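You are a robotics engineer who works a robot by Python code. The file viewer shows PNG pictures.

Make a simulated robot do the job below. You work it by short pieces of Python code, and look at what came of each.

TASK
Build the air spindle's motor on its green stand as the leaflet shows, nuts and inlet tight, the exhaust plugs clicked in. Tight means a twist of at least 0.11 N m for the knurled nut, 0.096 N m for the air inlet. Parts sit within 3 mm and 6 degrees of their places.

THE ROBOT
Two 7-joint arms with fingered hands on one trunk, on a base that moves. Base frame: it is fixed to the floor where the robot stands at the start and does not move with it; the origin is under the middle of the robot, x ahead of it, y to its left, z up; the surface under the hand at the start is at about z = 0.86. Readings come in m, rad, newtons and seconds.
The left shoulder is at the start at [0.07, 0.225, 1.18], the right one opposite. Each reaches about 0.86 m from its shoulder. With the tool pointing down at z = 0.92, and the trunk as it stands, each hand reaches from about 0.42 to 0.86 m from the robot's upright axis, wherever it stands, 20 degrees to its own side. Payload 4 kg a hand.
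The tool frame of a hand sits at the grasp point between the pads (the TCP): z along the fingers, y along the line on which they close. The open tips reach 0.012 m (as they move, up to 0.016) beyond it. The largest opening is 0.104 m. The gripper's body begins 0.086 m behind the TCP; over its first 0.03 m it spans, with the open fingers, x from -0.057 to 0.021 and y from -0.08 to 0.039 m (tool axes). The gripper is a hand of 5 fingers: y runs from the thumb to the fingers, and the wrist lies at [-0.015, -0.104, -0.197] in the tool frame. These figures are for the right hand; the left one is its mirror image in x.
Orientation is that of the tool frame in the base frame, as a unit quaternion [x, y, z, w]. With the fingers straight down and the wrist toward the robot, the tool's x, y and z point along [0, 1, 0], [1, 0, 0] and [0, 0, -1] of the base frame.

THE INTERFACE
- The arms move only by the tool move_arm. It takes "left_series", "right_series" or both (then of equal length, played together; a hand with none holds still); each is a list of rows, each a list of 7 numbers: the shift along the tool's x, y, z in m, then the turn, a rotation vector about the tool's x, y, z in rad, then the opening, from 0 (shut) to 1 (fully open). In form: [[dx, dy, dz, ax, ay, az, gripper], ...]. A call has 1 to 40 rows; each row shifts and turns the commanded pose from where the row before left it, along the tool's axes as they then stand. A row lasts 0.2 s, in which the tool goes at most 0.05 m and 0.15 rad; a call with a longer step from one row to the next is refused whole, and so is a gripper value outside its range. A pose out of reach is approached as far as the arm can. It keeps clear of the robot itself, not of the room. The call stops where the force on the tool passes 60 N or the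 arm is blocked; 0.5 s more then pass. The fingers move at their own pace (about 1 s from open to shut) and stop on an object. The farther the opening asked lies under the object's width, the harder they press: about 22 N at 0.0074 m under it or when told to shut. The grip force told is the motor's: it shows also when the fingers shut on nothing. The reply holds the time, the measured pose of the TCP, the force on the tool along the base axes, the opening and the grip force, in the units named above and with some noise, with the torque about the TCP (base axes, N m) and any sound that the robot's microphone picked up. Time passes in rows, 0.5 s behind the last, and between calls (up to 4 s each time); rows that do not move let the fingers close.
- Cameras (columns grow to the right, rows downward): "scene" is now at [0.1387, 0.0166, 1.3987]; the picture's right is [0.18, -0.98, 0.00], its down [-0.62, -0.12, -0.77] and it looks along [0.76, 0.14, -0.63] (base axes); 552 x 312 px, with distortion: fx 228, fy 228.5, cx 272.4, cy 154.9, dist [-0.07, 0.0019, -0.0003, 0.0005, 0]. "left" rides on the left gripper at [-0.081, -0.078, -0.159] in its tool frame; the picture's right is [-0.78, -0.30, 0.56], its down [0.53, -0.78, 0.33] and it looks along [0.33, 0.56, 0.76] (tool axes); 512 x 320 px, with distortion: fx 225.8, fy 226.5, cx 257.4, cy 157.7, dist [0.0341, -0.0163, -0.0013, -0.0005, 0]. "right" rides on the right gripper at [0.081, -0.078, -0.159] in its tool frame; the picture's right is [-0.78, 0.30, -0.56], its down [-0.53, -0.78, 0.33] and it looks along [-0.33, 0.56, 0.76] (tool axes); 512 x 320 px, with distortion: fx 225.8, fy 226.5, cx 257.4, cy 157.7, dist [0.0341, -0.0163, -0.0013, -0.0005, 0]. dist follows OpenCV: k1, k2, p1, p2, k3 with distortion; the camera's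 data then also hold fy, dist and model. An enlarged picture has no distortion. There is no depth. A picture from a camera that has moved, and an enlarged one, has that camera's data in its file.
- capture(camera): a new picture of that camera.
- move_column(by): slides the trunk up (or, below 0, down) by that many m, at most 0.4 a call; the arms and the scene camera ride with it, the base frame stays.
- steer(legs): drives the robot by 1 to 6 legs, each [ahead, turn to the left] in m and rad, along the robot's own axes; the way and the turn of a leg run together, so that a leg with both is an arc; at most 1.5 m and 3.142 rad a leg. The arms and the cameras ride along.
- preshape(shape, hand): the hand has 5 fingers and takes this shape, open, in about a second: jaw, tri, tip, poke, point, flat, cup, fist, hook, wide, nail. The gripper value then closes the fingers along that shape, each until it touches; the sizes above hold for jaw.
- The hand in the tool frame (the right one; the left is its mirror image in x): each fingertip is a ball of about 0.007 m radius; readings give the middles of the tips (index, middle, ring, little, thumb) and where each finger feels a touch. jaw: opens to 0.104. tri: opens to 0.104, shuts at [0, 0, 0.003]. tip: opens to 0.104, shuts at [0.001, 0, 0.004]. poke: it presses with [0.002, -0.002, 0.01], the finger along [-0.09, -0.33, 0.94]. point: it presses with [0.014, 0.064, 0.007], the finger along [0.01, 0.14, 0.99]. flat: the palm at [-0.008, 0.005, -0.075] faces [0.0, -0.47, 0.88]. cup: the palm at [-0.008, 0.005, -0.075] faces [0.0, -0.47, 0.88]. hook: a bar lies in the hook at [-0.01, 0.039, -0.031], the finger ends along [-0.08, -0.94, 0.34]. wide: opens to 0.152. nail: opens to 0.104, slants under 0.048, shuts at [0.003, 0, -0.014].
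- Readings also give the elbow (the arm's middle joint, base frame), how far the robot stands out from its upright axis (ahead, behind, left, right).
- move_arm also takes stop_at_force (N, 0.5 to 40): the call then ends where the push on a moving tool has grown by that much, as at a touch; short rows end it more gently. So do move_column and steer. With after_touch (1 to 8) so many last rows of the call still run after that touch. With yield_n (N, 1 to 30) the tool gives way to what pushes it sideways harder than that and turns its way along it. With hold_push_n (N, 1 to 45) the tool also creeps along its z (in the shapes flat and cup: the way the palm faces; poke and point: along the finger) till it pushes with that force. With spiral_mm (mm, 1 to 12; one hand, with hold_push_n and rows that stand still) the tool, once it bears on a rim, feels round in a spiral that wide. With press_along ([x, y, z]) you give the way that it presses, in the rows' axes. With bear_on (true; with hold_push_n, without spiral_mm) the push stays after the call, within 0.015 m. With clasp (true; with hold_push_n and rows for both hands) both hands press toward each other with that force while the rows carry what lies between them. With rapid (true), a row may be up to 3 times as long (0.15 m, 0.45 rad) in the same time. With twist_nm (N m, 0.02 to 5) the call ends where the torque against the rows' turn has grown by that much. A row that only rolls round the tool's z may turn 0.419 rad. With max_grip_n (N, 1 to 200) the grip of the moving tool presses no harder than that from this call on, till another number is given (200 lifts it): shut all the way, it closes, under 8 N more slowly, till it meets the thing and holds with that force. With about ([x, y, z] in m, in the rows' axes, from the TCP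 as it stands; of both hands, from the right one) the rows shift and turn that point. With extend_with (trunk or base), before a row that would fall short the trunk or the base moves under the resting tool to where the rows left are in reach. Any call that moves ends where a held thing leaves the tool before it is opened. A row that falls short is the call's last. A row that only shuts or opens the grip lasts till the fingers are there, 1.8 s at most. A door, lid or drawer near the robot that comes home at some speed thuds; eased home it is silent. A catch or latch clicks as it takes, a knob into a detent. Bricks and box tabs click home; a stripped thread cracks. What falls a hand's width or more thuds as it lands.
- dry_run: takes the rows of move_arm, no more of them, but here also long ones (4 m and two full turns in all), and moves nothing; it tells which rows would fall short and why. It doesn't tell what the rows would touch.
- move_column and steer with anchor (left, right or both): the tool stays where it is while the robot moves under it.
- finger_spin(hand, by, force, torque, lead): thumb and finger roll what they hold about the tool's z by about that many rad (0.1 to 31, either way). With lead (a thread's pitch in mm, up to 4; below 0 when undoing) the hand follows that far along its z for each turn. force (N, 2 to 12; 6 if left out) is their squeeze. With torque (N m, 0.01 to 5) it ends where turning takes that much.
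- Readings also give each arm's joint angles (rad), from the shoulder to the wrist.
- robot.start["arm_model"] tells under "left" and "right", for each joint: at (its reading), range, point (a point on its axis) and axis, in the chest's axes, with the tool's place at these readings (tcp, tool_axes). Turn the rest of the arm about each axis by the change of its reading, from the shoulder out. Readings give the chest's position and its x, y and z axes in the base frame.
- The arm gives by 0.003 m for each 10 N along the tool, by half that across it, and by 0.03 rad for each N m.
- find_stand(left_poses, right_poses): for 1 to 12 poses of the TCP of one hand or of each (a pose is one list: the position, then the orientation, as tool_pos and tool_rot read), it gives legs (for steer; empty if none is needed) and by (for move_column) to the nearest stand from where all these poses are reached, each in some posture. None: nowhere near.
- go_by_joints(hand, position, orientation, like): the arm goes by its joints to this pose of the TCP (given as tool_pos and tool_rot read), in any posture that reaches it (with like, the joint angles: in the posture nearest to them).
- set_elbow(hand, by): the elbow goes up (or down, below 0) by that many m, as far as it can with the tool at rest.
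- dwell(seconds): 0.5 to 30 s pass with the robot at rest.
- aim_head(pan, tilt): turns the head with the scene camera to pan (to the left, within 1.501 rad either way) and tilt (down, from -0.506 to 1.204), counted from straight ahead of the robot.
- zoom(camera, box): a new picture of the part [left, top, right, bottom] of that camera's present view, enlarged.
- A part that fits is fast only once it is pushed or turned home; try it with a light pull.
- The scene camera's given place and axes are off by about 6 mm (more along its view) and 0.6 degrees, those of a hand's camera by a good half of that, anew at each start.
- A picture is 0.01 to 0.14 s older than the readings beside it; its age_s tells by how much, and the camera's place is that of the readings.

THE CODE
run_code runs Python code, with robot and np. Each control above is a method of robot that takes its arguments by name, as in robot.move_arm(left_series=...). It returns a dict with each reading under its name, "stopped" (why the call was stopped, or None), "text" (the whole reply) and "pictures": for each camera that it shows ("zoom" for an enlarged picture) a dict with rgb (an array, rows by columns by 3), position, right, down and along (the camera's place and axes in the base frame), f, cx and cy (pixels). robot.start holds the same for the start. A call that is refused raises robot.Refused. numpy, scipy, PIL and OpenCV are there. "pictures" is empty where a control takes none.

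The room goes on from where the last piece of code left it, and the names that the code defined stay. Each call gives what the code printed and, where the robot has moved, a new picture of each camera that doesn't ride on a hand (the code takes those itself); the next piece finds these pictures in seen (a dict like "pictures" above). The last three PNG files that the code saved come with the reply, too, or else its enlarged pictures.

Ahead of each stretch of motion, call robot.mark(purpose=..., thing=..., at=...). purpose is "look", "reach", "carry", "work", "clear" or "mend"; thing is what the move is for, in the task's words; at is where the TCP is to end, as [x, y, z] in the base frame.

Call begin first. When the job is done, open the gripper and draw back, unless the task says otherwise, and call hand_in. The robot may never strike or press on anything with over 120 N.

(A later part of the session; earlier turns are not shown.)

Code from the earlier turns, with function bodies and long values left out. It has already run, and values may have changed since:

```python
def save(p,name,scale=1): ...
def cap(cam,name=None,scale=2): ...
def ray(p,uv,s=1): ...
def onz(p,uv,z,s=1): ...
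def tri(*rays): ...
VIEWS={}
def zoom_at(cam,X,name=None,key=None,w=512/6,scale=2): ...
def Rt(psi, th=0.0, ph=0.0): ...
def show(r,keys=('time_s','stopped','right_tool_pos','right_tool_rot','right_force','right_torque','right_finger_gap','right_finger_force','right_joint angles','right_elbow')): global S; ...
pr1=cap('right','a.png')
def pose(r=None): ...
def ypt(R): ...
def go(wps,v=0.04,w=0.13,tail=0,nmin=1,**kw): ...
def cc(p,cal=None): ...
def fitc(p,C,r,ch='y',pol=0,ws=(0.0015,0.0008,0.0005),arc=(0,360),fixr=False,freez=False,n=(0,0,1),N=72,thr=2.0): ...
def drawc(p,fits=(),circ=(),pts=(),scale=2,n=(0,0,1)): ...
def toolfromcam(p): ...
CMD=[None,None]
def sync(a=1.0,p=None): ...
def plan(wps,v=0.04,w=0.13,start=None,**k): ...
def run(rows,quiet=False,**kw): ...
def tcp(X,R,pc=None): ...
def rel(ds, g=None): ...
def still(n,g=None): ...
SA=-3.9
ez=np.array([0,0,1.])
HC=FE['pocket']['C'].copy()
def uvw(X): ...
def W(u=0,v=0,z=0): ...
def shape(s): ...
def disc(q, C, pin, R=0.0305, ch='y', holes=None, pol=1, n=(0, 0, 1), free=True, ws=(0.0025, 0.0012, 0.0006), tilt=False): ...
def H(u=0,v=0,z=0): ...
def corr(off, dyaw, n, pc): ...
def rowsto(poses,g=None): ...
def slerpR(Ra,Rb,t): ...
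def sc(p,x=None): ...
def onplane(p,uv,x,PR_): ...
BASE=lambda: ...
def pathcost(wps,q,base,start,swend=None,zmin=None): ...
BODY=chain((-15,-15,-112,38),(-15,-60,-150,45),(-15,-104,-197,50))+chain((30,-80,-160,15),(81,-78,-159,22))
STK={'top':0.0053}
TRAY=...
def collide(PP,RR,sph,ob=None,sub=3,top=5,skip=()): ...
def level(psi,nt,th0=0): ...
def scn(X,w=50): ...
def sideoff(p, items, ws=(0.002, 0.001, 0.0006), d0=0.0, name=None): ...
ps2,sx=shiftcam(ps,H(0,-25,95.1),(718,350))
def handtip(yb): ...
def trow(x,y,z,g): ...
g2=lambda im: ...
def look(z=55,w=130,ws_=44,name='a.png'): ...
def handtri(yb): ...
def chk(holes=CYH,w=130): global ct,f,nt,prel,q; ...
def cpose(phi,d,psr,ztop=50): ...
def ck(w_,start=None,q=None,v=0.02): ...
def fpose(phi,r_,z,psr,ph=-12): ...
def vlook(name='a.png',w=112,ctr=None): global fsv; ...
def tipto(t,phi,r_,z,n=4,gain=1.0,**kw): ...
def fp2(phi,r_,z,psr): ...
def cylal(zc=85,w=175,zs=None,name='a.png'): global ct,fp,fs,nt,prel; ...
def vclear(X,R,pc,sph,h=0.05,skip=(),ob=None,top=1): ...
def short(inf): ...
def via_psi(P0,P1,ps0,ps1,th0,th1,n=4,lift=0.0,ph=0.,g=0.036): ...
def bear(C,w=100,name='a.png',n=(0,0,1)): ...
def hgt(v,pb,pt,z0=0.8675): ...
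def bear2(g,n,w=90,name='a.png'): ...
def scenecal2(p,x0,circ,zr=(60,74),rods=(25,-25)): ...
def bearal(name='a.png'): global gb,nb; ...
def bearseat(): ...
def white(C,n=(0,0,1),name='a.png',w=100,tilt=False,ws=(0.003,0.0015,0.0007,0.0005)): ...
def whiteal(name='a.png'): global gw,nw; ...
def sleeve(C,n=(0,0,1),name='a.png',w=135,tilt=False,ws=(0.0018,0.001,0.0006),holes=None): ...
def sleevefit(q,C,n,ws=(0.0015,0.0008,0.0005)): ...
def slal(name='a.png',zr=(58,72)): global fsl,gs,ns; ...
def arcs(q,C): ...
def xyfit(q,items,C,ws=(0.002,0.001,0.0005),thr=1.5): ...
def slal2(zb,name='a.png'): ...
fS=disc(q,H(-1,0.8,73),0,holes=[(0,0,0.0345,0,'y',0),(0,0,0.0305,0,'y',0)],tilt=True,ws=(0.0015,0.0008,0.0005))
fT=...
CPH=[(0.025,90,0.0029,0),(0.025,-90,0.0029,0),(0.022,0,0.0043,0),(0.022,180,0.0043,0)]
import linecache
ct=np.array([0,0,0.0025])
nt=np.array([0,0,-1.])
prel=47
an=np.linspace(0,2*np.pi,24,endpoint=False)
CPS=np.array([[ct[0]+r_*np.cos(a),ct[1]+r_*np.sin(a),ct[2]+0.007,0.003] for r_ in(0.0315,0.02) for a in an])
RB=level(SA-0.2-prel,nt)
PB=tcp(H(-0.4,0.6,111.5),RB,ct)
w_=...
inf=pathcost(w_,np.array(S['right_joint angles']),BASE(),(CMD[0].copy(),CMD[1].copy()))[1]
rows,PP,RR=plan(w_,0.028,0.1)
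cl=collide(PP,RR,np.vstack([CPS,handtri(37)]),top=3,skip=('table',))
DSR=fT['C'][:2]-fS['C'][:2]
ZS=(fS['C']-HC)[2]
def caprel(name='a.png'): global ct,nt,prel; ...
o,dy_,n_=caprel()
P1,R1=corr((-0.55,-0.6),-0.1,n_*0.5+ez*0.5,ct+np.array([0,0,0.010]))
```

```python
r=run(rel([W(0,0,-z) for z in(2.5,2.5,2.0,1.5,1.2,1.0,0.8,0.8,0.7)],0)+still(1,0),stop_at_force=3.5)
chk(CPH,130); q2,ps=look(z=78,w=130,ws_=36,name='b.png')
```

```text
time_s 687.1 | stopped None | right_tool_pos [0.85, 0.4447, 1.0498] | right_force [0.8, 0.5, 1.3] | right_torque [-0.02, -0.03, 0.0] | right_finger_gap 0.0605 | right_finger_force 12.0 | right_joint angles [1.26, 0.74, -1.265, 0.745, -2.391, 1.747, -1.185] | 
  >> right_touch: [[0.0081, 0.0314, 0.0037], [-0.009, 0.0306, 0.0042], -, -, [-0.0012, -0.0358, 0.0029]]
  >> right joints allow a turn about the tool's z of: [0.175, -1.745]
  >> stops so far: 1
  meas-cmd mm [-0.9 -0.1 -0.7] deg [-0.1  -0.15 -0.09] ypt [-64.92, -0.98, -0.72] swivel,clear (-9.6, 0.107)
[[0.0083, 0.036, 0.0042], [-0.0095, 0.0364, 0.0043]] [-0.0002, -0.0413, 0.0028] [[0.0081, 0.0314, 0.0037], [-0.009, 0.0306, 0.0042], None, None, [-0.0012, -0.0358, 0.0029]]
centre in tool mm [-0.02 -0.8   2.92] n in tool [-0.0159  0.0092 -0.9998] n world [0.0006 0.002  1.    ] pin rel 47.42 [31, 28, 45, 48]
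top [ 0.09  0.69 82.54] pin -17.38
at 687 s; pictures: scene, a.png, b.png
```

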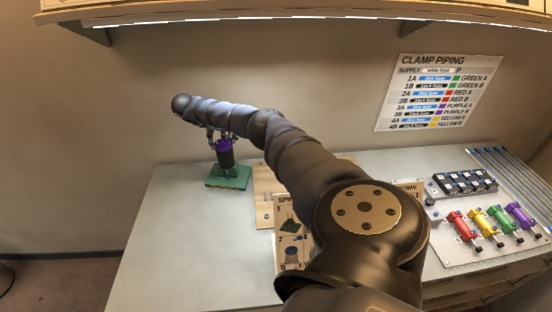

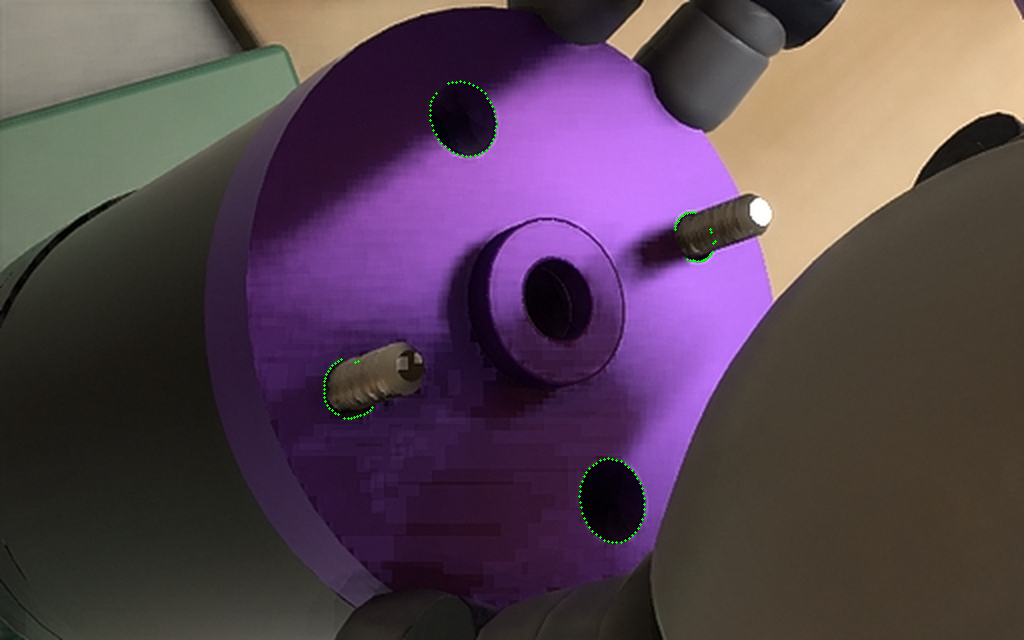

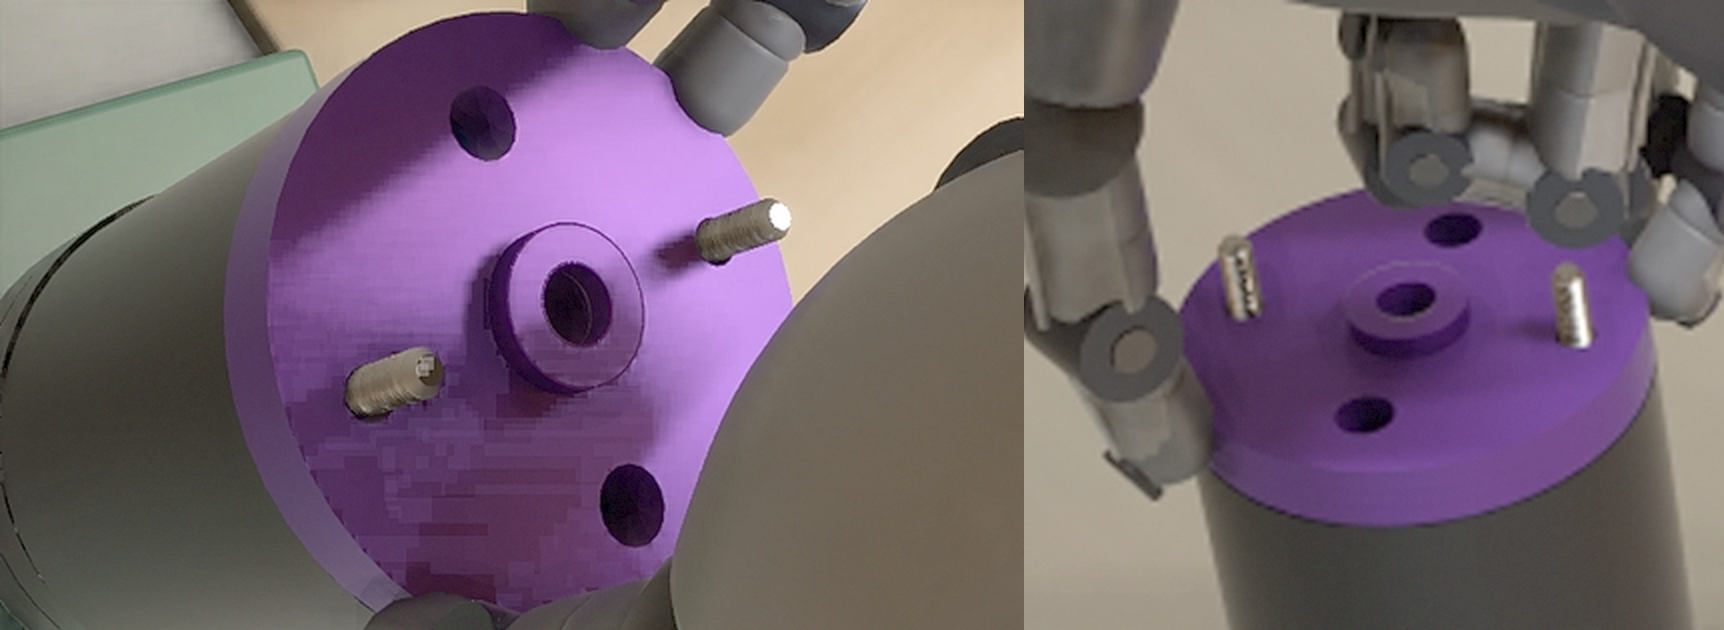

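```python
STK['top']=0.083
print(BODY); print([k for k in VIEWS if k.startswith('38')])
v=VIEWS['36_n2']; N2=np.array([0.8009,-0.0411,0.8836])
fi=fitc(v,N2,0.0027,'y',1,ws=(0.002,0.001,0.0005)); print(fi['C'],fi['r'],fi['n'])
fo=fitc(v,fi['C'],0.0078,'y',-1,ws=(0.002,0.001,0.0006)); print(fo['C'],fo['r'],fo['n'])
ims=[drawc(v,[fi,fo],circ=[(np.r_[fi['C'][:2],0.8675],fo['r'])])]
if '38_n1' in VIEWS:
    v=VIEWS['38_n1']; ims.append(drawc(v,circ=[(np.array([0.907,0.3,0.8836]),0.008)]))
save({'rgb':np.hstack(ims)},'a.png',0.9)
N1=np.array([0.907,0.300,0.8836]); PTIP=np.array([0.0005,-0.0005,0.0036])
for ps in range(-80,45,10):
    print(ps,[(k,float(c),p) for k,c,i,p in vclear(N1-ez*0.0055,Rt(ps),PTIP,np.vstack([handtip(21),handtip(13)]),skip=('table','n1'),top=2)])
```

```text
[array([ -15.,  -15., -112.,   38.]), array([ -15.  ,  -26.25, -121.5 ,   39.75]), array([ -15. ,  -37.5, -131. ,   41.5]), array([ -15.  ,  -48.75, -140.5 ,   43.25]), array([ -15.,  -60., -150.,   45.]), array([ -15.  ,  -71.  , -161.75,   46.25]), array([ -15. ,  -82. , -173.5,   47.5]), array([ -15.  ,  -93.  , -185.25,   48.75]), array([ -15., -104., -197.,   50.]), array([  30.,  -80., -160.,   15.]), array([  42.75,  -79.5 , -159.75,   16.75]), array([  55.5,  -79. , -159.5,   18.5]), array([  68.25,  -78.5 , -159.25,   20.25]), array([  81.,  -78., -159.,   22.])]
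['38_n1']
[ 0.8015 -0.0404  0.8836] 0.0032237399435342488 45
[ 0.8016 -0.0406  0.8836] 0.007274869919513598 69
-80 [('wall', -22.5, [81.0, -78.0, -159.0]), ('housing', -16.7, [-15.0, -93.0, -185.0])]
-70 [('housing', -14.9, [-15.0, -93.0, -185.0]), ('rodR', -14.9, [-15.0, -104.0, -197.0])]
-60 [('rodR', -9.1, [-15.0, -104.0, -197.0]), ('housing', -8.5, [-15.0, -104.0, -197.0])]
-50 [('housing', 2.5, [-15.0, -104.0, -197.0]), ('rodR', 4.1, [-15.0, -104.0, -197.0])]
-40 [('housing', 0.7, [81.0, -78.0, -159.0]), ('standbase', 9.5, [1.0, -33.0, -22.0])]
-30 [('housing', -11.7, [81.0, -78.0, -159.0]), ('standbase', 12.9, [1.0, -33.0, -22.0])]
-20 [('housing', -14.6, [81.0, -78.0, -159.0]), ('rodR', 1.5, [81.0, -78.0, -159.0])]
-10 [('housing', -6.3, [81.0, -78.0, -159.0]), ('rodR', 3.1, [81.0, -78.0, -159.0])]
0 [('housing', 9.0, [81.0, -78.0, -159.0]), ('wall', 13.0, [7.0, 36.0, -36.0])]
10 [('wall', 11.4, [-28.0, 30.0, -78.0]), ('housing', 27.3, [81.0, -78.0, -159.0])]
20 [('wall', 6.1, [-45.0, 25.0, -72.0]), ('standbase', 34.6, [5.0, 24.0, -22.0])]
30 [('wall', 1.3, [-45.0, 25.0, -72.0]), ('standbase', 30.4, [5.0, 24.0, -22.0])]
40 [('wall', -2.1, [-45.0, 25.0, -72.0]), ('standbase', 25.1, [5.0, 32.0, -22.0])]
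at 687 s; pictures: a.png
```

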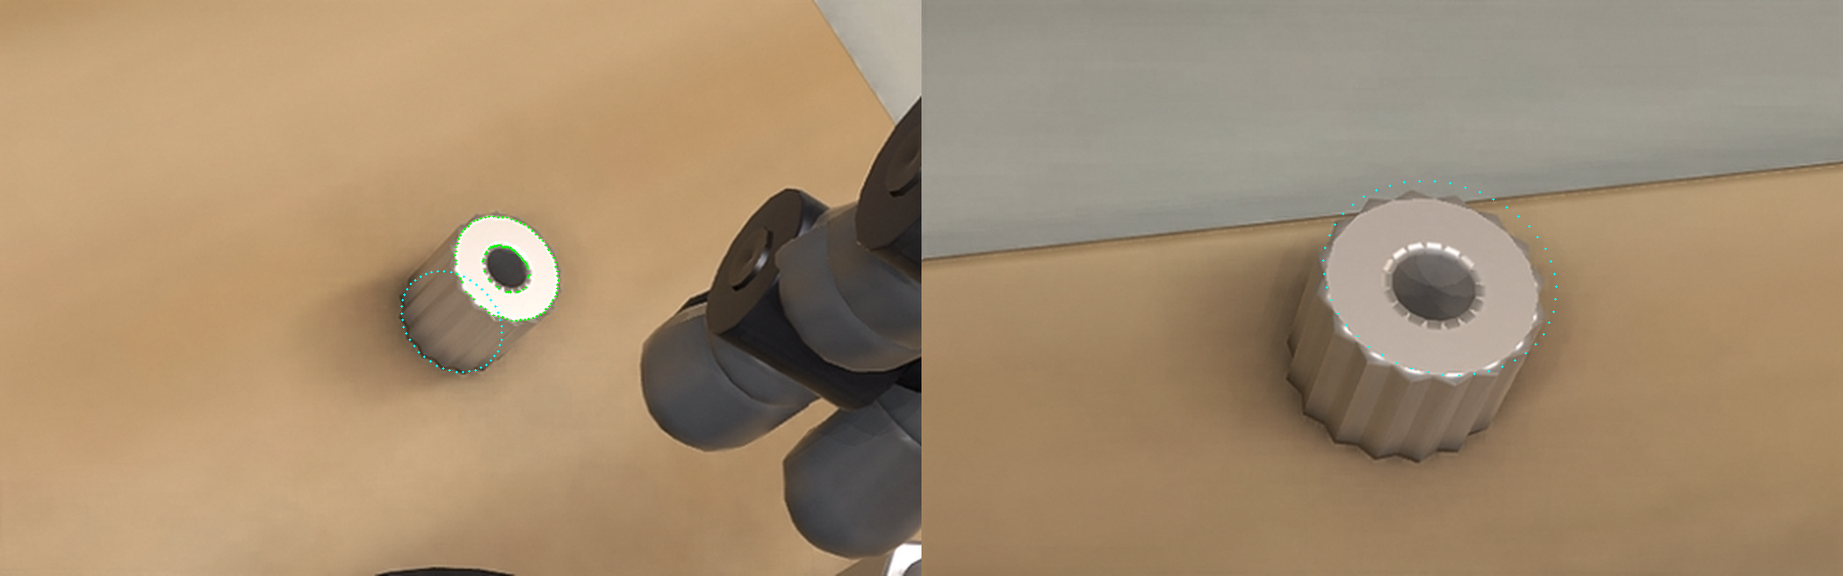

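```python
v=VIEWS['38_n1']; fi=fitc(v,np.array([0.907,0.3005,0.8836]),0.0027,'y',1,ws=(0.002,0.001,0.0004)); print(fi['C'],fi['r'],fi['n'])
rs=[]
for k in('38_n1','15_n1','12_n1','14_n1','11_n1'):
    v=VIEWS[k]; f_=fitc(v,fi['C'],0.0027,'y',1,ws=(0.002,0.001,0.0004))
    if f_: 
        o_=np.array(cc(v)['position']); d_=f_['C']-o_; d_/=np.linalg.norm(d_); rs.append((o_,d_)); print(k,f_['C'].round(4),round(f_['r'],5),f_['n'],d_.round(2))
print(tri(*rs))
v=cc(VIEWS['15_n1'])
for uv in((170,0),(700,188)): print('wall foot',onz(v,uv,0.86,1.5))
for uv in((205,150),(767,318)): print('tray edge',onz(v,uv,0.8675,1.5))
q=zoom_at('right',H(0,25,89),w=40); save({'rgb':g2(q['rgb'])},'a.png',2)
q0=np.array(S['right_joint angles']); st=(CMD[0].copy(),CMD[1].copy())
for ps in(0,5,10,15):
    Rn=Rt(ps); Pn=tcp(np.r_[fi['C'][:2],0.8785],Rn,PTIP)
    w_=[(CMD[0]+ez*0.045,CMD[1],0.08),(np.array([0.845,0.37,1.10]),Rt(-45),0.08),(np.array([0.86,0.31,1.04]),Rt(-15),0.05),(Pn+[-0.008,0,0.07],Rn,0.03),(Pn,Rn,0.028)]
    print(ps,short(pathcost(w_,q0,BASE(),st)[1]))
```

```text
[0.9066 0.3008 0.8836] 0.0029407317783533837 57
38_n1 [0.9066 0.3008 0.8836] 0.00294 57 [ 0.36 -0.29 -0.89]
15_n1 [0.9063 0.3018 0.8836] 0.0029 72 [ 0.3  -0.52 -0.8 ]
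12_n1 [0.9061 0.2998 0.8836] 0.00288 71 [ 0.55 -0.07 -0.84]
14_n1 [0.9043 0.3006 0.8836] 0.00277 72 [ 0.59  0.48 -0.65]
11_n1 [0.9064 0.3008 0.8836] 0.0029 72 [ 0.22 -0.55 -0.81]
(array([0.9064, 0.3007, 0.8828]), [0.0004603211626597033, 0.0006379920664172302, 0.0009456062026985123, 0.0013357109115495283, 0.0004093033593355277])
wall foot [0.9569 0.348  0.86  ]
wall foot [0.9478 0.1963 0.86  ]
tray edge [0.9221 0.3416 0.8675]
tray edge [0.9138 0.1805 0.8675]
0 {'n': 13.0, 'mg': 0.19, 'elb': -0.06, 'clr': 0.068, 'err': 0.0, 'wall': -0.022, 'sw': 21.0, 'q': array([ 0.84,  1.08, -1.4 ,  0.76, -2.05,  0.49, -2.18])}
5 {'n': 14.0, 'mg': 0.18, 'elb': -0.061, 'clr': 0.068, 'err': 0.0, 'wall': -0.024, 'sw': 22.0, 'q': array([ 0.83,  1.09, -1.41,  0.74, -1.94,  0.44, -2.36])}
10 {'n': 14.0, 'mg': 0.19, 'elb': -0.061, 'clr': 0.068, 'err': 0.0, 'wall': -0.025, 'sw': 22.0, 'q': array([ 0.82,  1.09, -1.39,  0.72, -1.79,  0.39, -2.58])}
15 {'n': 15.0, 'mg': 0.15, 'elb': -0.061, 'clr': 0.065, 'err': 0.0, 'wall': -0.026, 'sw': 21.0, 'q': array([ 0.8 ,  1.09, -1.36,  0.69, -1.6 ,  0.37, -2.85])}
at 687 s; pictures: a.png
```

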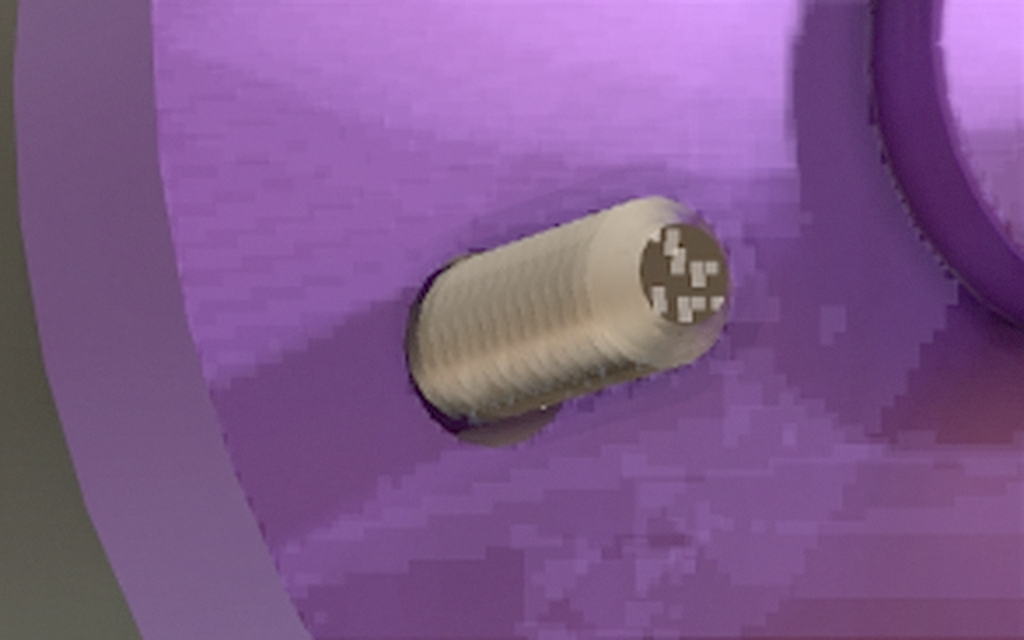

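```python
ks=sorted([k for k in linecache.cache if k.startswith('code')],key=lambda s:int(s[4:]))
n=0
for k in ks:
    t=''.join(linecache.cache[k][2])
    if 'wall' in t.lower() or '0.945' in t:
        print('####',k); print(t[:1500]); n+=1
        if n>=4: break
```

```text
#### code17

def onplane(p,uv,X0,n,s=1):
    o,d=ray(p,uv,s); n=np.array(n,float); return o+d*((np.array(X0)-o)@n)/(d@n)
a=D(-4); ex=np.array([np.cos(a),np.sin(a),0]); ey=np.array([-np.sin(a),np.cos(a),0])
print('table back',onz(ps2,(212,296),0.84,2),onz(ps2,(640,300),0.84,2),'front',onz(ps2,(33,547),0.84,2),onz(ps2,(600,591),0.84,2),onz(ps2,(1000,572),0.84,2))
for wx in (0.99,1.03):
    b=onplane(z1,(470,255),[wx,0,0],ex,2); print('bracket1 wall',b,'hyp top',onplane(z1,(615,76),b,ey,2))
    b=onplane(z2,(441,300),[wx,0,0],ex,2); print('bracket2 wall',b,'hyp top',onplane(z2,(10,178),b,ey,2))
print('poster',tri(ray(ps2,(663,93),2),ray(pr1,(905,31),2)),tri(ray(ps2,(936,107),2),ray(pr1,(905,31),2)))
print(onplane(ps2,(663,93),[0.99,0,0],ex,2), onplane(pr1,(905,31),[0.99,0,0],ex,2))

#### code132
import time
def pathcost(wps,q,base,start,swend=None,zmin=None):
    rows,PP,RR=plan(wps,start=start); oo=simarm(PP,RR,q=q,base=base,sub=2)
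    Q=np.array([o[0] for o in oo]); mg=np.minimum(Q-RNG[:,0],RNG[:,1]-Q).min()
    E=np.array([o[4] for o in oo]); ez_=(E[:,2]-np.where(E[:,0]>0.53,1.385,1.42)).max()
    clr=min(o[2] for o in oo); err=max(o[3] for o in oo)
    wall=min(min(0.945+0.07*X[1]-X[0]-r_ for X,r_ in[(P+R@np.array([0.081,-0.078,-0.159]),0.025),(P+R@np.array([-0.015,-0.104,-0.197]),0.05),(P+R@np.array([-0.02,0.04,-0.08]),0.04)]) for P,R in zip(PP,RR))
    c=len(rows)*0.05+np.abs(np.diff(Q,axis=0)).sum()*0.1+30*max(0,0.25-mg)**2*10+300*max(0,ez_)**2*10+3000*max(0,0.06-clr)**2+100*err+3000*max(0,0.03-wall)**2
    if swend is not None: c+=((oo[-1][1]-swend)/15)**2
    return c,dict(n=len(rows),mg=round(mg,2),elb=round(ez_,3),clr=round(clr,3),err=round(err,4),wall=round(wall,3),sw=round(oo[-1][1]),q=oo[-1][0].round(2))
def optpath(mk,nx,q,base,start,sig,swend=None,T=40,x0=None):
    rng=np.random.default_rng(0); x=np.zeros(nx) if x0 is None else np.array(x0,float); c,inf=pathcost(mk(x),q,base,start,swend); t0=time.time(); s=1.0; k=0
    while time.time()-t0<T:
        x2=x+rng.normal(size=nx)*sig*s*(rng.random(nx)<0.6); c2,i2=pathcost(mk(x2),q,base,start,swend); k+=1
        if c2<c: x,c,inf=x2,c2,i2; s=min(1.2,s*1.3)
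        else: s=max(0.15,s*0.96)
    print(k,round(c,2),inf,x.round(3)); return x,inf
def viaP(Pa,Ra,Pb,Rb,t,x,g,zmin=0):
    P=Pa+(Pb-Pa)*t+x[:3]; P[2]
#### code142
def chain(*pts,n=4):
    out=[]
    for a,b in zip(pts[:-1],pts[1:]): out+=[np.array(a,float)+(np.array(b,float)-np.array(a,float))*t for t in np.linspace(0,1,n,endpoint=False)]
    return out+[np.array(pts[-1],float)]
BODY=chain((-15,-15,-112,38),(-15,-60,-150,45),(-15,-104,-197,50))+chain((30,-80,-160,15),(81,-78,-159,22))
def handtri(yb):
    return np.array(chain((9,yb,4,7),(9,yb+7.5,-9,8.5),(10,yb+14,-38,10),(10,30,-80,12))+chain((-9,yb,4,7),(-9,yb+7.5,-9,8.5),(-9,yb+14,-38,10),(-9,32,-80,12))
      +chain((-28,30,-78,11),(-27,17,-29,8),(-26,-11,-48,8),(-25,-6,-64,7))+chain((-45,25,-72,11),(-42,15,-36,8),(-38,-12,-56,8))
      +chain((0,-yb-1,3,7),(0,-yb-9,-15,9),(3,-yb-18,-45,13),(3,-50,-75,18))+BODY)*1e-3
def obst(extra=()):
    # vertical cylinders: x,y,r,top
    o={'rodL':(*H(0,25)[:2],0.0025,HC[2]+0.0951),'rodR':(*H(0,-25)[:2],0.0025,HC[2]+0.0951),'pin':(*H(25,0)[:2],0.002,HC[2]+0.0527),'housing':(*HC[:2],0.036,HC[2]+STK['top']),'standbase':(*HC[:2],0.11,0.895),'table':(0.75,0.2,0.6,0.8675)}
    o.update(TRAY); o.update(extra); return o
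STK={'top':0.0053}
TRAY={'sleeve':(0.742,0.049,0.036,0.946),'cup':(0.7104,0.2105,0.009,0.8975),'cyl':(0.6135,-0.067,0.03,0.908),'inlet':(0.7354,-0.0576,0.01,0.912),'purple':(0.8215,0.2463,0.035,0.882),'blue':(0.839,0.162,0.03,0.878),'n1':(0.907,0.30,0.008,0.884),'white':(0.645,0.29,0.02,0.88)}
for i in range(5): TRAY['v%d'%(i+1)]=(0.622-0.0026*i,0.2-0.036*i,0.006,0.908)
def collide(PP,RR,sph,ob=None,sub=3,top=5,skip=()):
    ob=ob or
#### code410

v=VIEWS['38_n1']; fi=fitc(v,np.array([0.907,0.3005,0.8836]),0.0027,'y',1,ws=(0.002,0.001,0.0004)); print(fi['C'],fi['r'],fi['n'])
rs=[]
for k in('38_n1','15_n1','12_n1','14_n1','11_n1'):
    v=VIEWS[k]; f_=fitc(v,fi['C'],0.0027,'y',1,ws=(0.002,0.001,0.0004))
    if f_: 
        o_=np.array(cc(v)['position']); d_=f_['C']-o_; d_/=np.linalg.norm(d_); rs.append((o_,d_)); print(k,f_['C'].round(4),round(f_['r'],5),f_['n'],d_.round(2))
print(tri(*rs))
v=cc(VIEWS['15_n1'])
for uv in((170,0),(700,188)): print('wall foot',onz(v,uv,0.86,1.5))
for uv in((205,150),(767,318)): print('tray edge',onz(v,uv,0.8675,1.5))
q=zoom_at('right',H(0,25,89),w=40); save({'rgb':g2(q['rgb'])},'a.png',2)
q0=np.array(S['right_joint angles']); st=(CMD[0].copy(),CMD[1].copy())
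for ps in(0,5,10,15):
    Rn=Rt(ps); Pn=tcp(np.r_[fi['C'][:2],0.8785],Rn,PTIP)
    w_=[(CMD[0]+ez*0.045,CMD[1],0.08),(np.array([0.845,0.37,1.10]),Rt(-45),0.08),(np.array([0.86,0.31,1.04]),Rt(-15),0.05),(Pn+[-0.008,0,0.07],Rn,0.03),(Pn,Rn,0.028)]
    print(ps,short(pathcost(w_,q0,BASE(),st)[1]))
at 687 s; pictures: none, as the robot has not moved
```

```python
p0=robot.start['pictures']; print({k:np.round(v['position'],3) for k,v in p0.items()})
pn=cap('scene'); pl=cap('left'); pr=cap('right'); print(pn['position'],pl['position'],ps2['position'],pr1['position'])
im=np.vstack([np.hstack([p0['scene']['rgb'],pn['rgb']]),np.hstack([ps2['rgb'],np.pad(pl['rgb'][:312],((0,0),(0,40),(0,0)))])]); save({'rgb':g2(im)},'a.png',1.7)
save({'rgb':g2(np.hstack([pr['rgb'],pr1['rgb']]))},'b.png',1.7)
```

```text
{'scene': array([0.139, 0.017, 1.399]), 'right': array([0.412, 0.028, 1.357]), 'left': array([0.36 , 0.272, 1.308])}
[0.1612 0.3762 1.571 ] [0.0673 0.8019 1.4799] [0.1628 0.3759 1.5682] [0.4119 0.0282 1.3568]
Traceback (most recent call last):
  File "code412", line 4, in <module>
    im=np.vstack([np.hstack([p0['scene']['rgb'],pn['rgb']]),np.hstack([ps2['rgb'],np.pad(pl['rgb'][:312],((0,0),(0,40),(0,0)))])]); save({'rgb':g2(im)},'a.png',1.7)
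                                                            ~~~~~~~~~^^^^^^^^^^^^^^^^^^^^^^^^^^^^^^^^^^^^^^^^^^^^^^^^^^^^^^^^^^^
ValueError: all the input array dimensions except for the concatenation axis must match exactly, but along dimension 0, the array at index 0 has size 315 and the array at index 1 has size 312
at 687 s; pictures: none, as the robot has not moved
```

```python
save({'rgb':g2(np.vstack([p0['scene']['rgb'],pn['rgb']]))},'a.png',2.5)
save({'rgb':g2(np.hstack([pr['rgb'],pl['rgb']]))},'b.png',1.7)
```

```text
at 687 s; pictures: a.png, b.png
```

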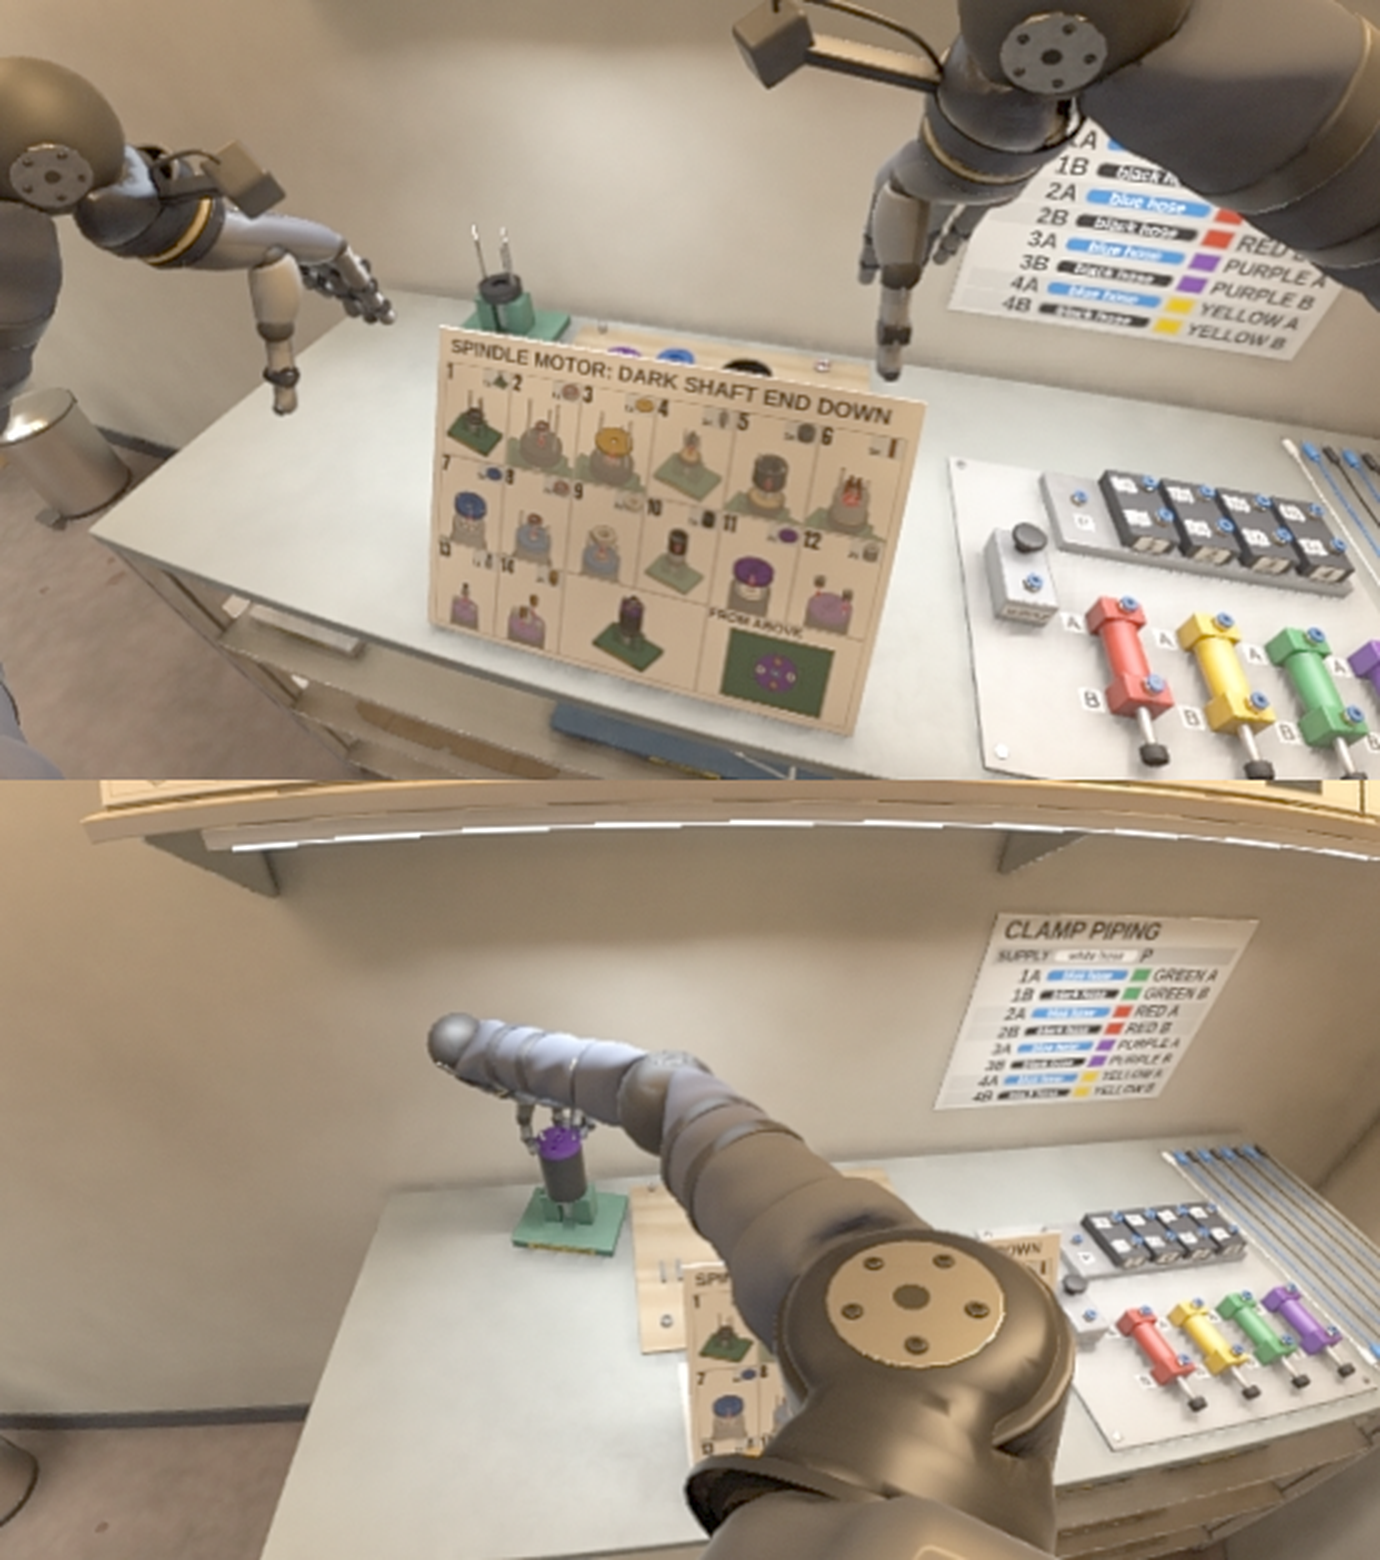

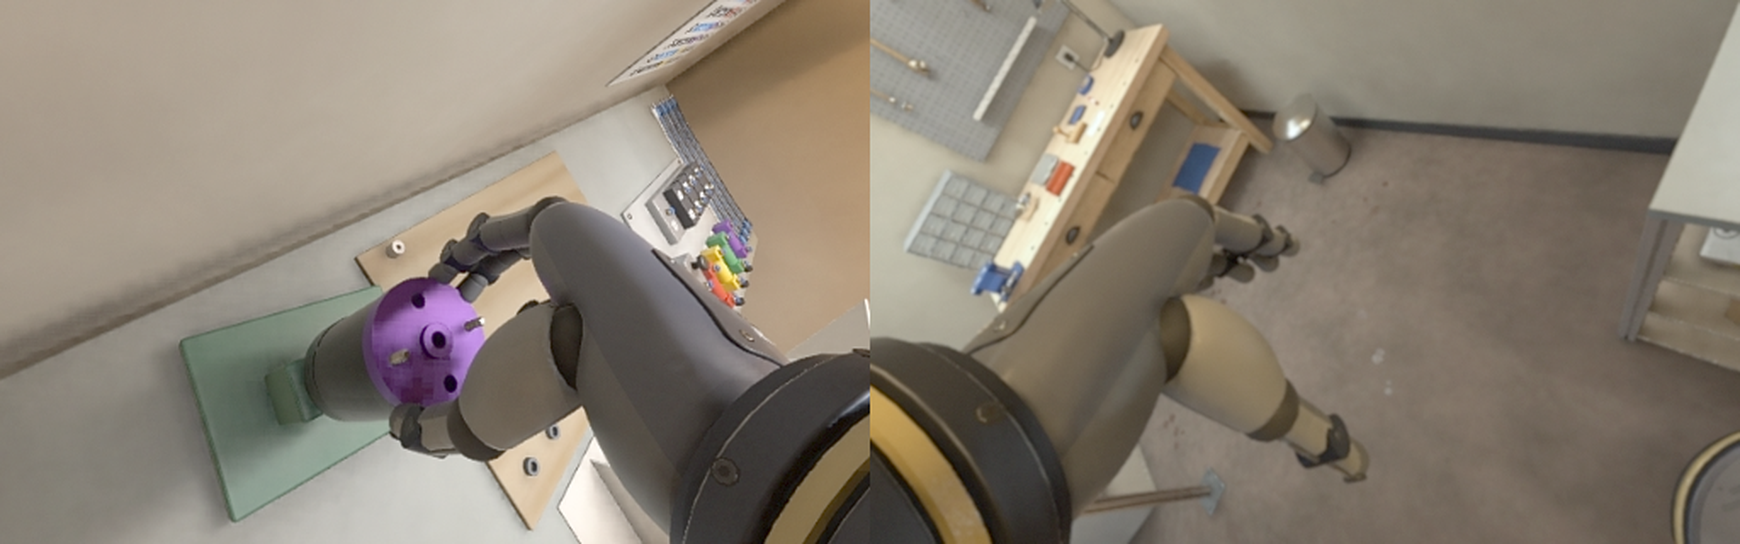

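```python
za=robot.zoom(camera='right',box=[345,0,435,56])['pictures']['zoom']; zb_=robot.zoom(camera='scene',box=[365,90,475,152])['pictures']['zoom']
save({'rgb':g2(za['rgb'])},'a.png',2); save({'rgb':g2(zb_['rgb'])},'b.png',2)
```

```text
at 687 s; pictures: a.png, b.png
```

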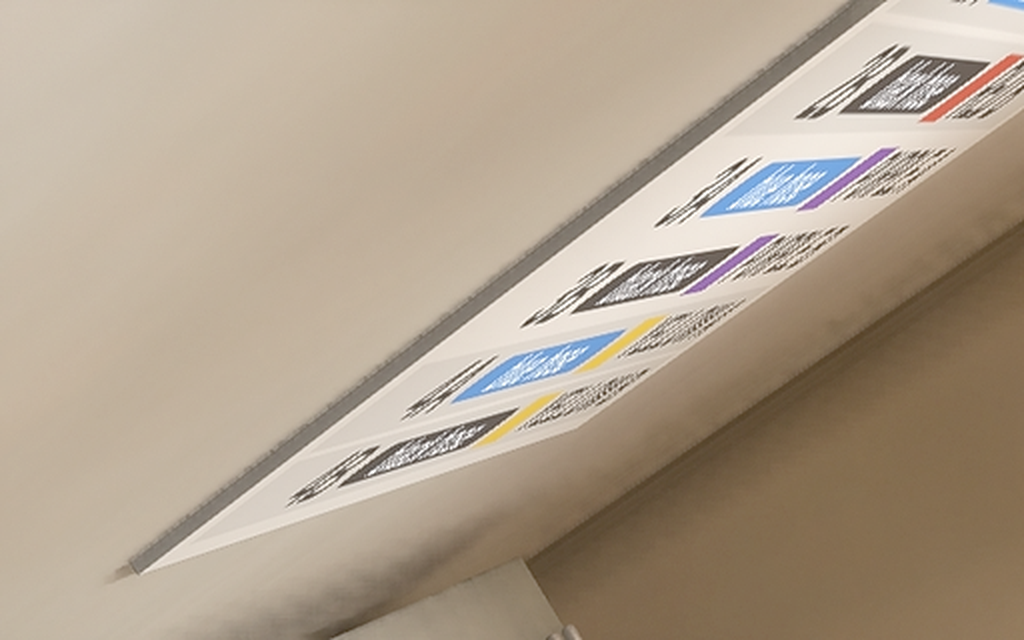

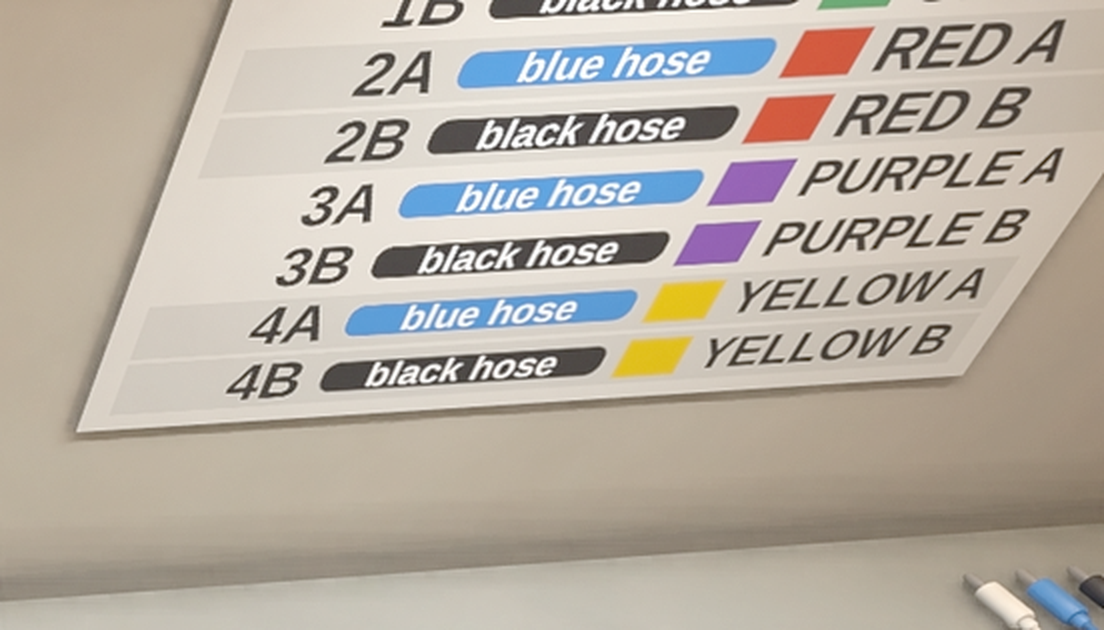

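```python
zb2=dict(zb_); zb2['corr']=True; zs=sc(zb2,sx); zh=cc(za)
A_,e1_=tri(ray(zh,(139,573),2),ray(zs,(78,431),2)); B_,e2_=tri(ray(zh,(576,428),2),ray(zs,(961,375),2)); print(A_,e1_,B_,e2_)
print('poster back corner',onplane(zh,(128,565),A_,[0,1,0],2))
print('table edge (hand cam)',onz(zh,(335,636),0.86,2),onz(zh,(524,559),0.86,2),' (scene)',onz(zs,(0,601),0.86,2),onz(zs,(1100,523),0.86,2))
prc=cc(pr)
for uv in((2,378),(200,286),(400,197),(560,128)): print(onz(prc,uv,0.86,1.7).round(4))
```

```text
[ 0.9367 -0.2395  0.9557] [0.0016480753023894134, 0.0016480753023893143] [ 0.9046 -0.7354  0.9543] [0.0033457395135622243, 0.0033457395135621146]
Traceback (most recent call last):
  File "code415", line 4, in <module>
    print('poster back corner',onplane(zh,(128,565),A_,[0,1,0],2))
                               ~~~~~~~^^^^^^^^^^^^^^^^^^^^^^^^^^^
TypeError: onplane() takes 4 positional arguments but 5 were given
at 687 s; pictures: none, as the robot has not moved
```

```python
o_,d_=ray(zh,(128,565),2); print('poster back corner',o_+d_*(A_[1]-o_[1])/d_[1])
print('table edge (hand cam)',onz(zh,(335,636),0.86,2),onz(zh,(524,559),0.86,2),' (scene)',onz(zs,(0,601),0.86,2),onz(zs,(1100,523),0.86,2))
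prc=cc(pr)
for uv in((2,378),(200,286),(400,197),(560,128)): print(onz(prc,uv,0.86,1.7).round(4))
```

```text
poster back corner [ 0.941  -0.2395  0.956 ]
table edge (hand cam) [ 0.8939 -0.7014  0.86  ] [ 0.8718 -1.0083  0.86  ]  (scene) [ 0.9155 -0.2121  0.86  ] [ 0.8694 -0.8528  0.86  ]
[0.9734 0.5867 0.86  ]
[0.9697 0.4704 0.86  ]
[0.9579 0.2386 0.86  ]
[ 0.9286 -0.2118  0.86  ]
at 687 s; pictures: none, as the robot has not moved
```

```python
N1=np.array([0.9064,0.3008,0.8832]); Rn=Rt(5); Pn=tcp(np.r_[N1[:2],0.8785],Rn,PTIP)
Pa=np.array([0.845,0.375,1.098])
robot.mark(purpose='clear',thing='purple cap',at=[float(x) for x in Pa])
r=run(still(1,0.078)); sync(0.7)
w_=[(CMD[0]+ez*0.022,CMD[1],0.079),(CMD[0]+ez*0.046,CMD[1],0.079),(Pa,Rt(-46),0.079)]
rows,PP,RR=plan(w_); cl=collide(PP[1:],RR[1:],handtri(46),top=2); print(cl); assert cl[0][1]>3
r=go(w_); assert not r['stopped']
q=zoom_at('right',H(0,0,85),w=120,key='39_cap'); 
robot.mark(purpose='reach',thing='knurled nut',at=[float(x) for x in Pn])
shape('tip')
w_=[(np.array([0.85,0.315,1.055]),Rt(-18),0.06),(Pn+[-0.022,-0.004,0.10],Rt(1),0.032),(Pn+[-0.002,0,0.05],Rn,0.028),(Pn+[0,0,0.024],Rn,0.028)]
inf=pathcost(w_,np.array(S['right_joint angles']),BASE(),(CMD[0].copy(),CMD[1].copy()))[1]; print(short(inf))
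rows,PP,RR=plan(w_,0.035,0.12); print([round(r_[6]*104) for r_ in rows]); cl=collide(PP,RR,handtip(22),skip=('table','n1'),top=3); print(cl)
cl2=collide(PP[:5],RR[:5],handtip(59),skip=('table','n1'),top=2); print(cl2)
assert inf['mg']>0.05 and cl[0][1]>6 and cl2[0][1]>4
r=go(w_,v=0.035,w=0.12,tail=2); print(r['right_fingertips'])
def nutfit(C,w=70,name='a.png',n=(0,0,1),ws=(0.003,0.0015,0.0006,0.0004)):
    q=zoom_at('right',C,w=w); f=fitc(q,C,0.0029,'y',1,ws=ws,n=n); Pq,Rq=toolfromcam(q)
    print('nut top',f['C'].round(4),'r %.2f'%(f['r']*1e3),f['n'],'in tool',(Rq.T@(f['C']-Pq)*1e3).round(2))
    save({'rgb':g2(drawc(q,[f],circ=[(f['C'],0.0073,n),(f['C']-np.array(n)*0.0157,0.008,n)],pts=[Pq+Rq@np.array(S['right_fingertips'][i]) for i in(0,4)]))},name); return f,q,Pq,Rq
f,q,Pq,Rq=nutfit(N1,w=100)
```

```text
time_s 688.6 | stopped None | right_tool_pos [0.8493, 0.444, 1.0497] | right_force [0.1, 0.3, -0.9] | right_torque [0.05, 0.03, -0.02] | right_finger_gap 0.0772 | right_finger_force 0.1 | right_joint angles [1.26, 0.738, -1.265, 0.742, -2.391, 1.745, -1.185] | 
  >> right_mean force: [0.02, 0.15, 0.68]
  >> right joints allow a turn about the tool's z of: [0.175, -1.745]
  >> stops so far: 1
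  meas-cmd mm [-1.6 -0.8 -0.8] deg [-0.04  0.1   0.02] ypt [-64.81, -1.18, -0.56] swivel,clear (-9.6, 0.107)
[('housing', np.float64(21.9), 1, [9.0, 46.0, 4.0]), ('rodR', np.float64(23.1), 1, [-9.0, 46.0, 4.0])]
time_s 690.8 | stopped None | right_tool_pos [0.844, 0.375, 1.0968] | right_force [-0.4, 0.6, 0.3] | right_torque [0.03, 0.02, -0.02] | right_finger_gap 0.0779 | right_finger_force 0.1 | right_joint angles [1.225, 1.14, -1.26, 1.293, -2.337, 1.679, -1.351] | 
  >> right joints allow a turn about the tool's z of: [1.047, -1.396]
  >> stops so far: 1
  meas-cmd mm [-1.   0.  -1.2] deg [-0.11 -0.04  0.05] ypt [-45.95, -0.04, -0.11] swivel,clear (-4.5, 0.131)
time_s 691.7 | stopped None | right_tool_pos [0.8439, 0.3745, 1.0968] | right_force [-0.2, -0.3, 0.0] | right_finger_gap 0.0993 | 
  >> stops so far: 1
[[0.0002, 0.059, 0.0016], [-0.0084, -0.0028, -0.042], [-0.0251, -0.0065, -0.0549], [-0.0359, -0.0077, -0.0627], [-0.0001, -0.0596, 0.0017]]
{'n': 10.0, 'mg': 0.37, 'elb': -0.056, 'clr': 0.085, 'err': 0.0, 'wall': -0.024, 'sw': 21.0, 'q': array([ 0.87,  1.16, -1.42,  0.85, -1.99,  0.48, -2.3 ])}
[60, 60, 60, 60, 60, 32, 32, 32, 28, 28, 28]
[('wall', np.float64(13.5), 11, [7.0, 37.0, -36.0]), ('housing', np.float64(21.3), 11, [81.0, -78.0, -159.0]), ('rodR', np.float64(26.4), 11, [81.0, -78.0, -159.0])]
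[('wall', np.float64(37.6), 4, [7.0, 74.0, -36.0]), ('housing', np.float64(44.5), 1, [0.0, -60.0, 3.0])]
time_s 694.5 | stopped None | right_tool_pos [0.9077, 0.2994, 0.9045] | right_force [0.0, 0.2, -0.2] | right_torque [0.01, -0.02, 0.01] | right_finger_gap 0.0278 | right_finger_force 0.1 | right_joint angles [0.859, 1.147, -1.381, 0.834, -1.99, 0.492, -2.323] | 
  >> right_mean force: [0.11, -0.03, -0.32]
  >> right joints allow a turn about the tool's z of: [1.047, 0.0]
  >> stops so far: 1
  meas-cmd mm [ 0.8 -0.9 -1.6] deg [ 0.08  0.08 -0.06] ypt [4.94, 0.08, 0.08] swivel,clear (19.4, 0.082)
[[0.0009, 0.02, 0.004], [-0.0094, -0.0032, -0.0468], [-0.0251, -0.0065, -0.0549], [-0.0364, -0.0076, -0.0622], [0.0004, -0.0212, 0.0033]]
nut top [0.9058 0.3022 0.8832] r 2.94 65 in tool [ 1.44  0.67 21.34]
at 695 s; pictures: scene, a.png
```

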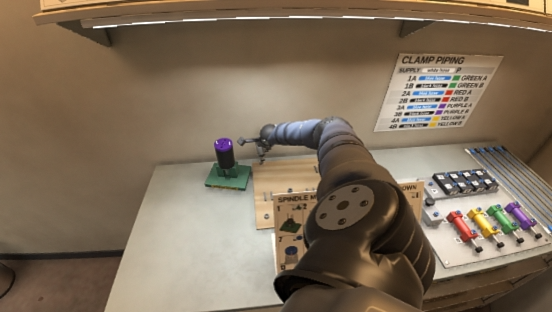

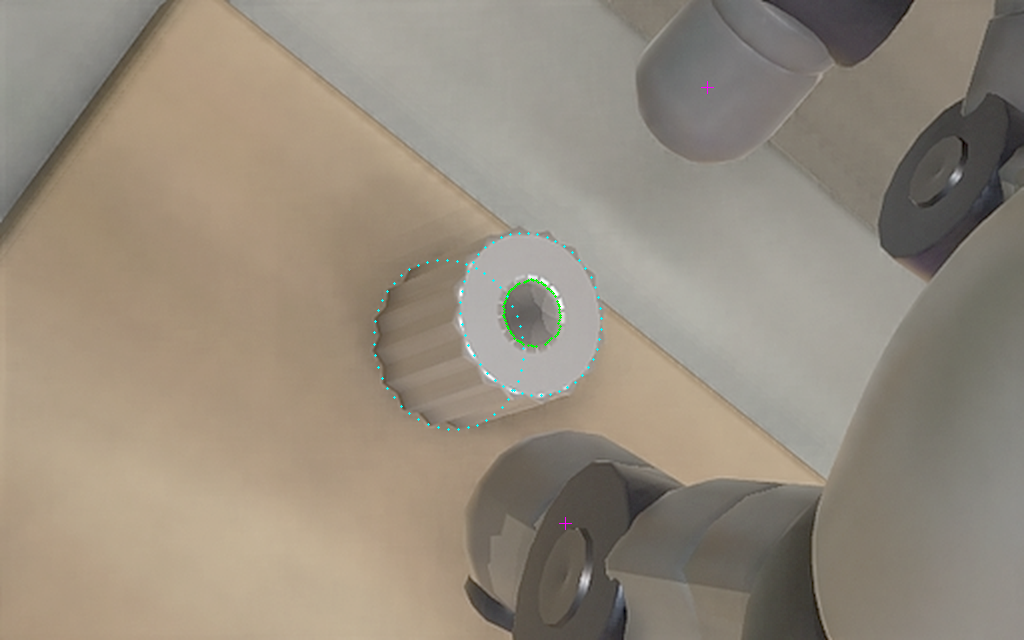

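```python
tb=Rq.T@(f['C']-Pq)*1e3; dx,dy,dz=0.8*(tb[0]-0.6),0.8*(tb[1]+0.6),tb[2]+1.0
r=run([trow(dx*0.6,dy*0.6,dz*0.4,28),trow(dx*0.4,dy*0.4,dz*0.33,27),trow(0,0,dz*0.17,26),trow(0,0,dz*0.10,25)],stop_at_force=3)
print(r['right_fingertips'][0],r['right_fingertips'][4])
f,q,Pq,Rq=nutfit(f['C'],w=70)
```

```text
time_s 696.1 | stopped None | right_tool_pos [0.9098, 0.3019, 0.8819] | right_force [0.2, 0.0, 0.8] | right_torque [0.0, 0.01, 0.0] | right_finger_gap 0.0262 | right_finger_force 0.1 | right_joint angles [0.833, 1.08, -1.379, 0.73, -1.943, 0.449, -2.379] | 
  >> right joints allow a turn about the tool's z of: [0.873, 0.0]
  >> stops so far: 1
  meas-cmd mm [ 1.7  1.1 -1.3] deg [ 0.06 -0.11 -0.2 ] ypt [4.78, 0.08, -0.08] swivel,clear (19.9, 0.066)
[0.0006, 0.0198, 0.004] [-0.0004, -0.0198, 0.003]
nut top [0.9066 0.3    0.8832] r 3.01 43 in tool [ 0.2  -0.45 -0.52]
at 696 s; pictures: scene, a.png
```

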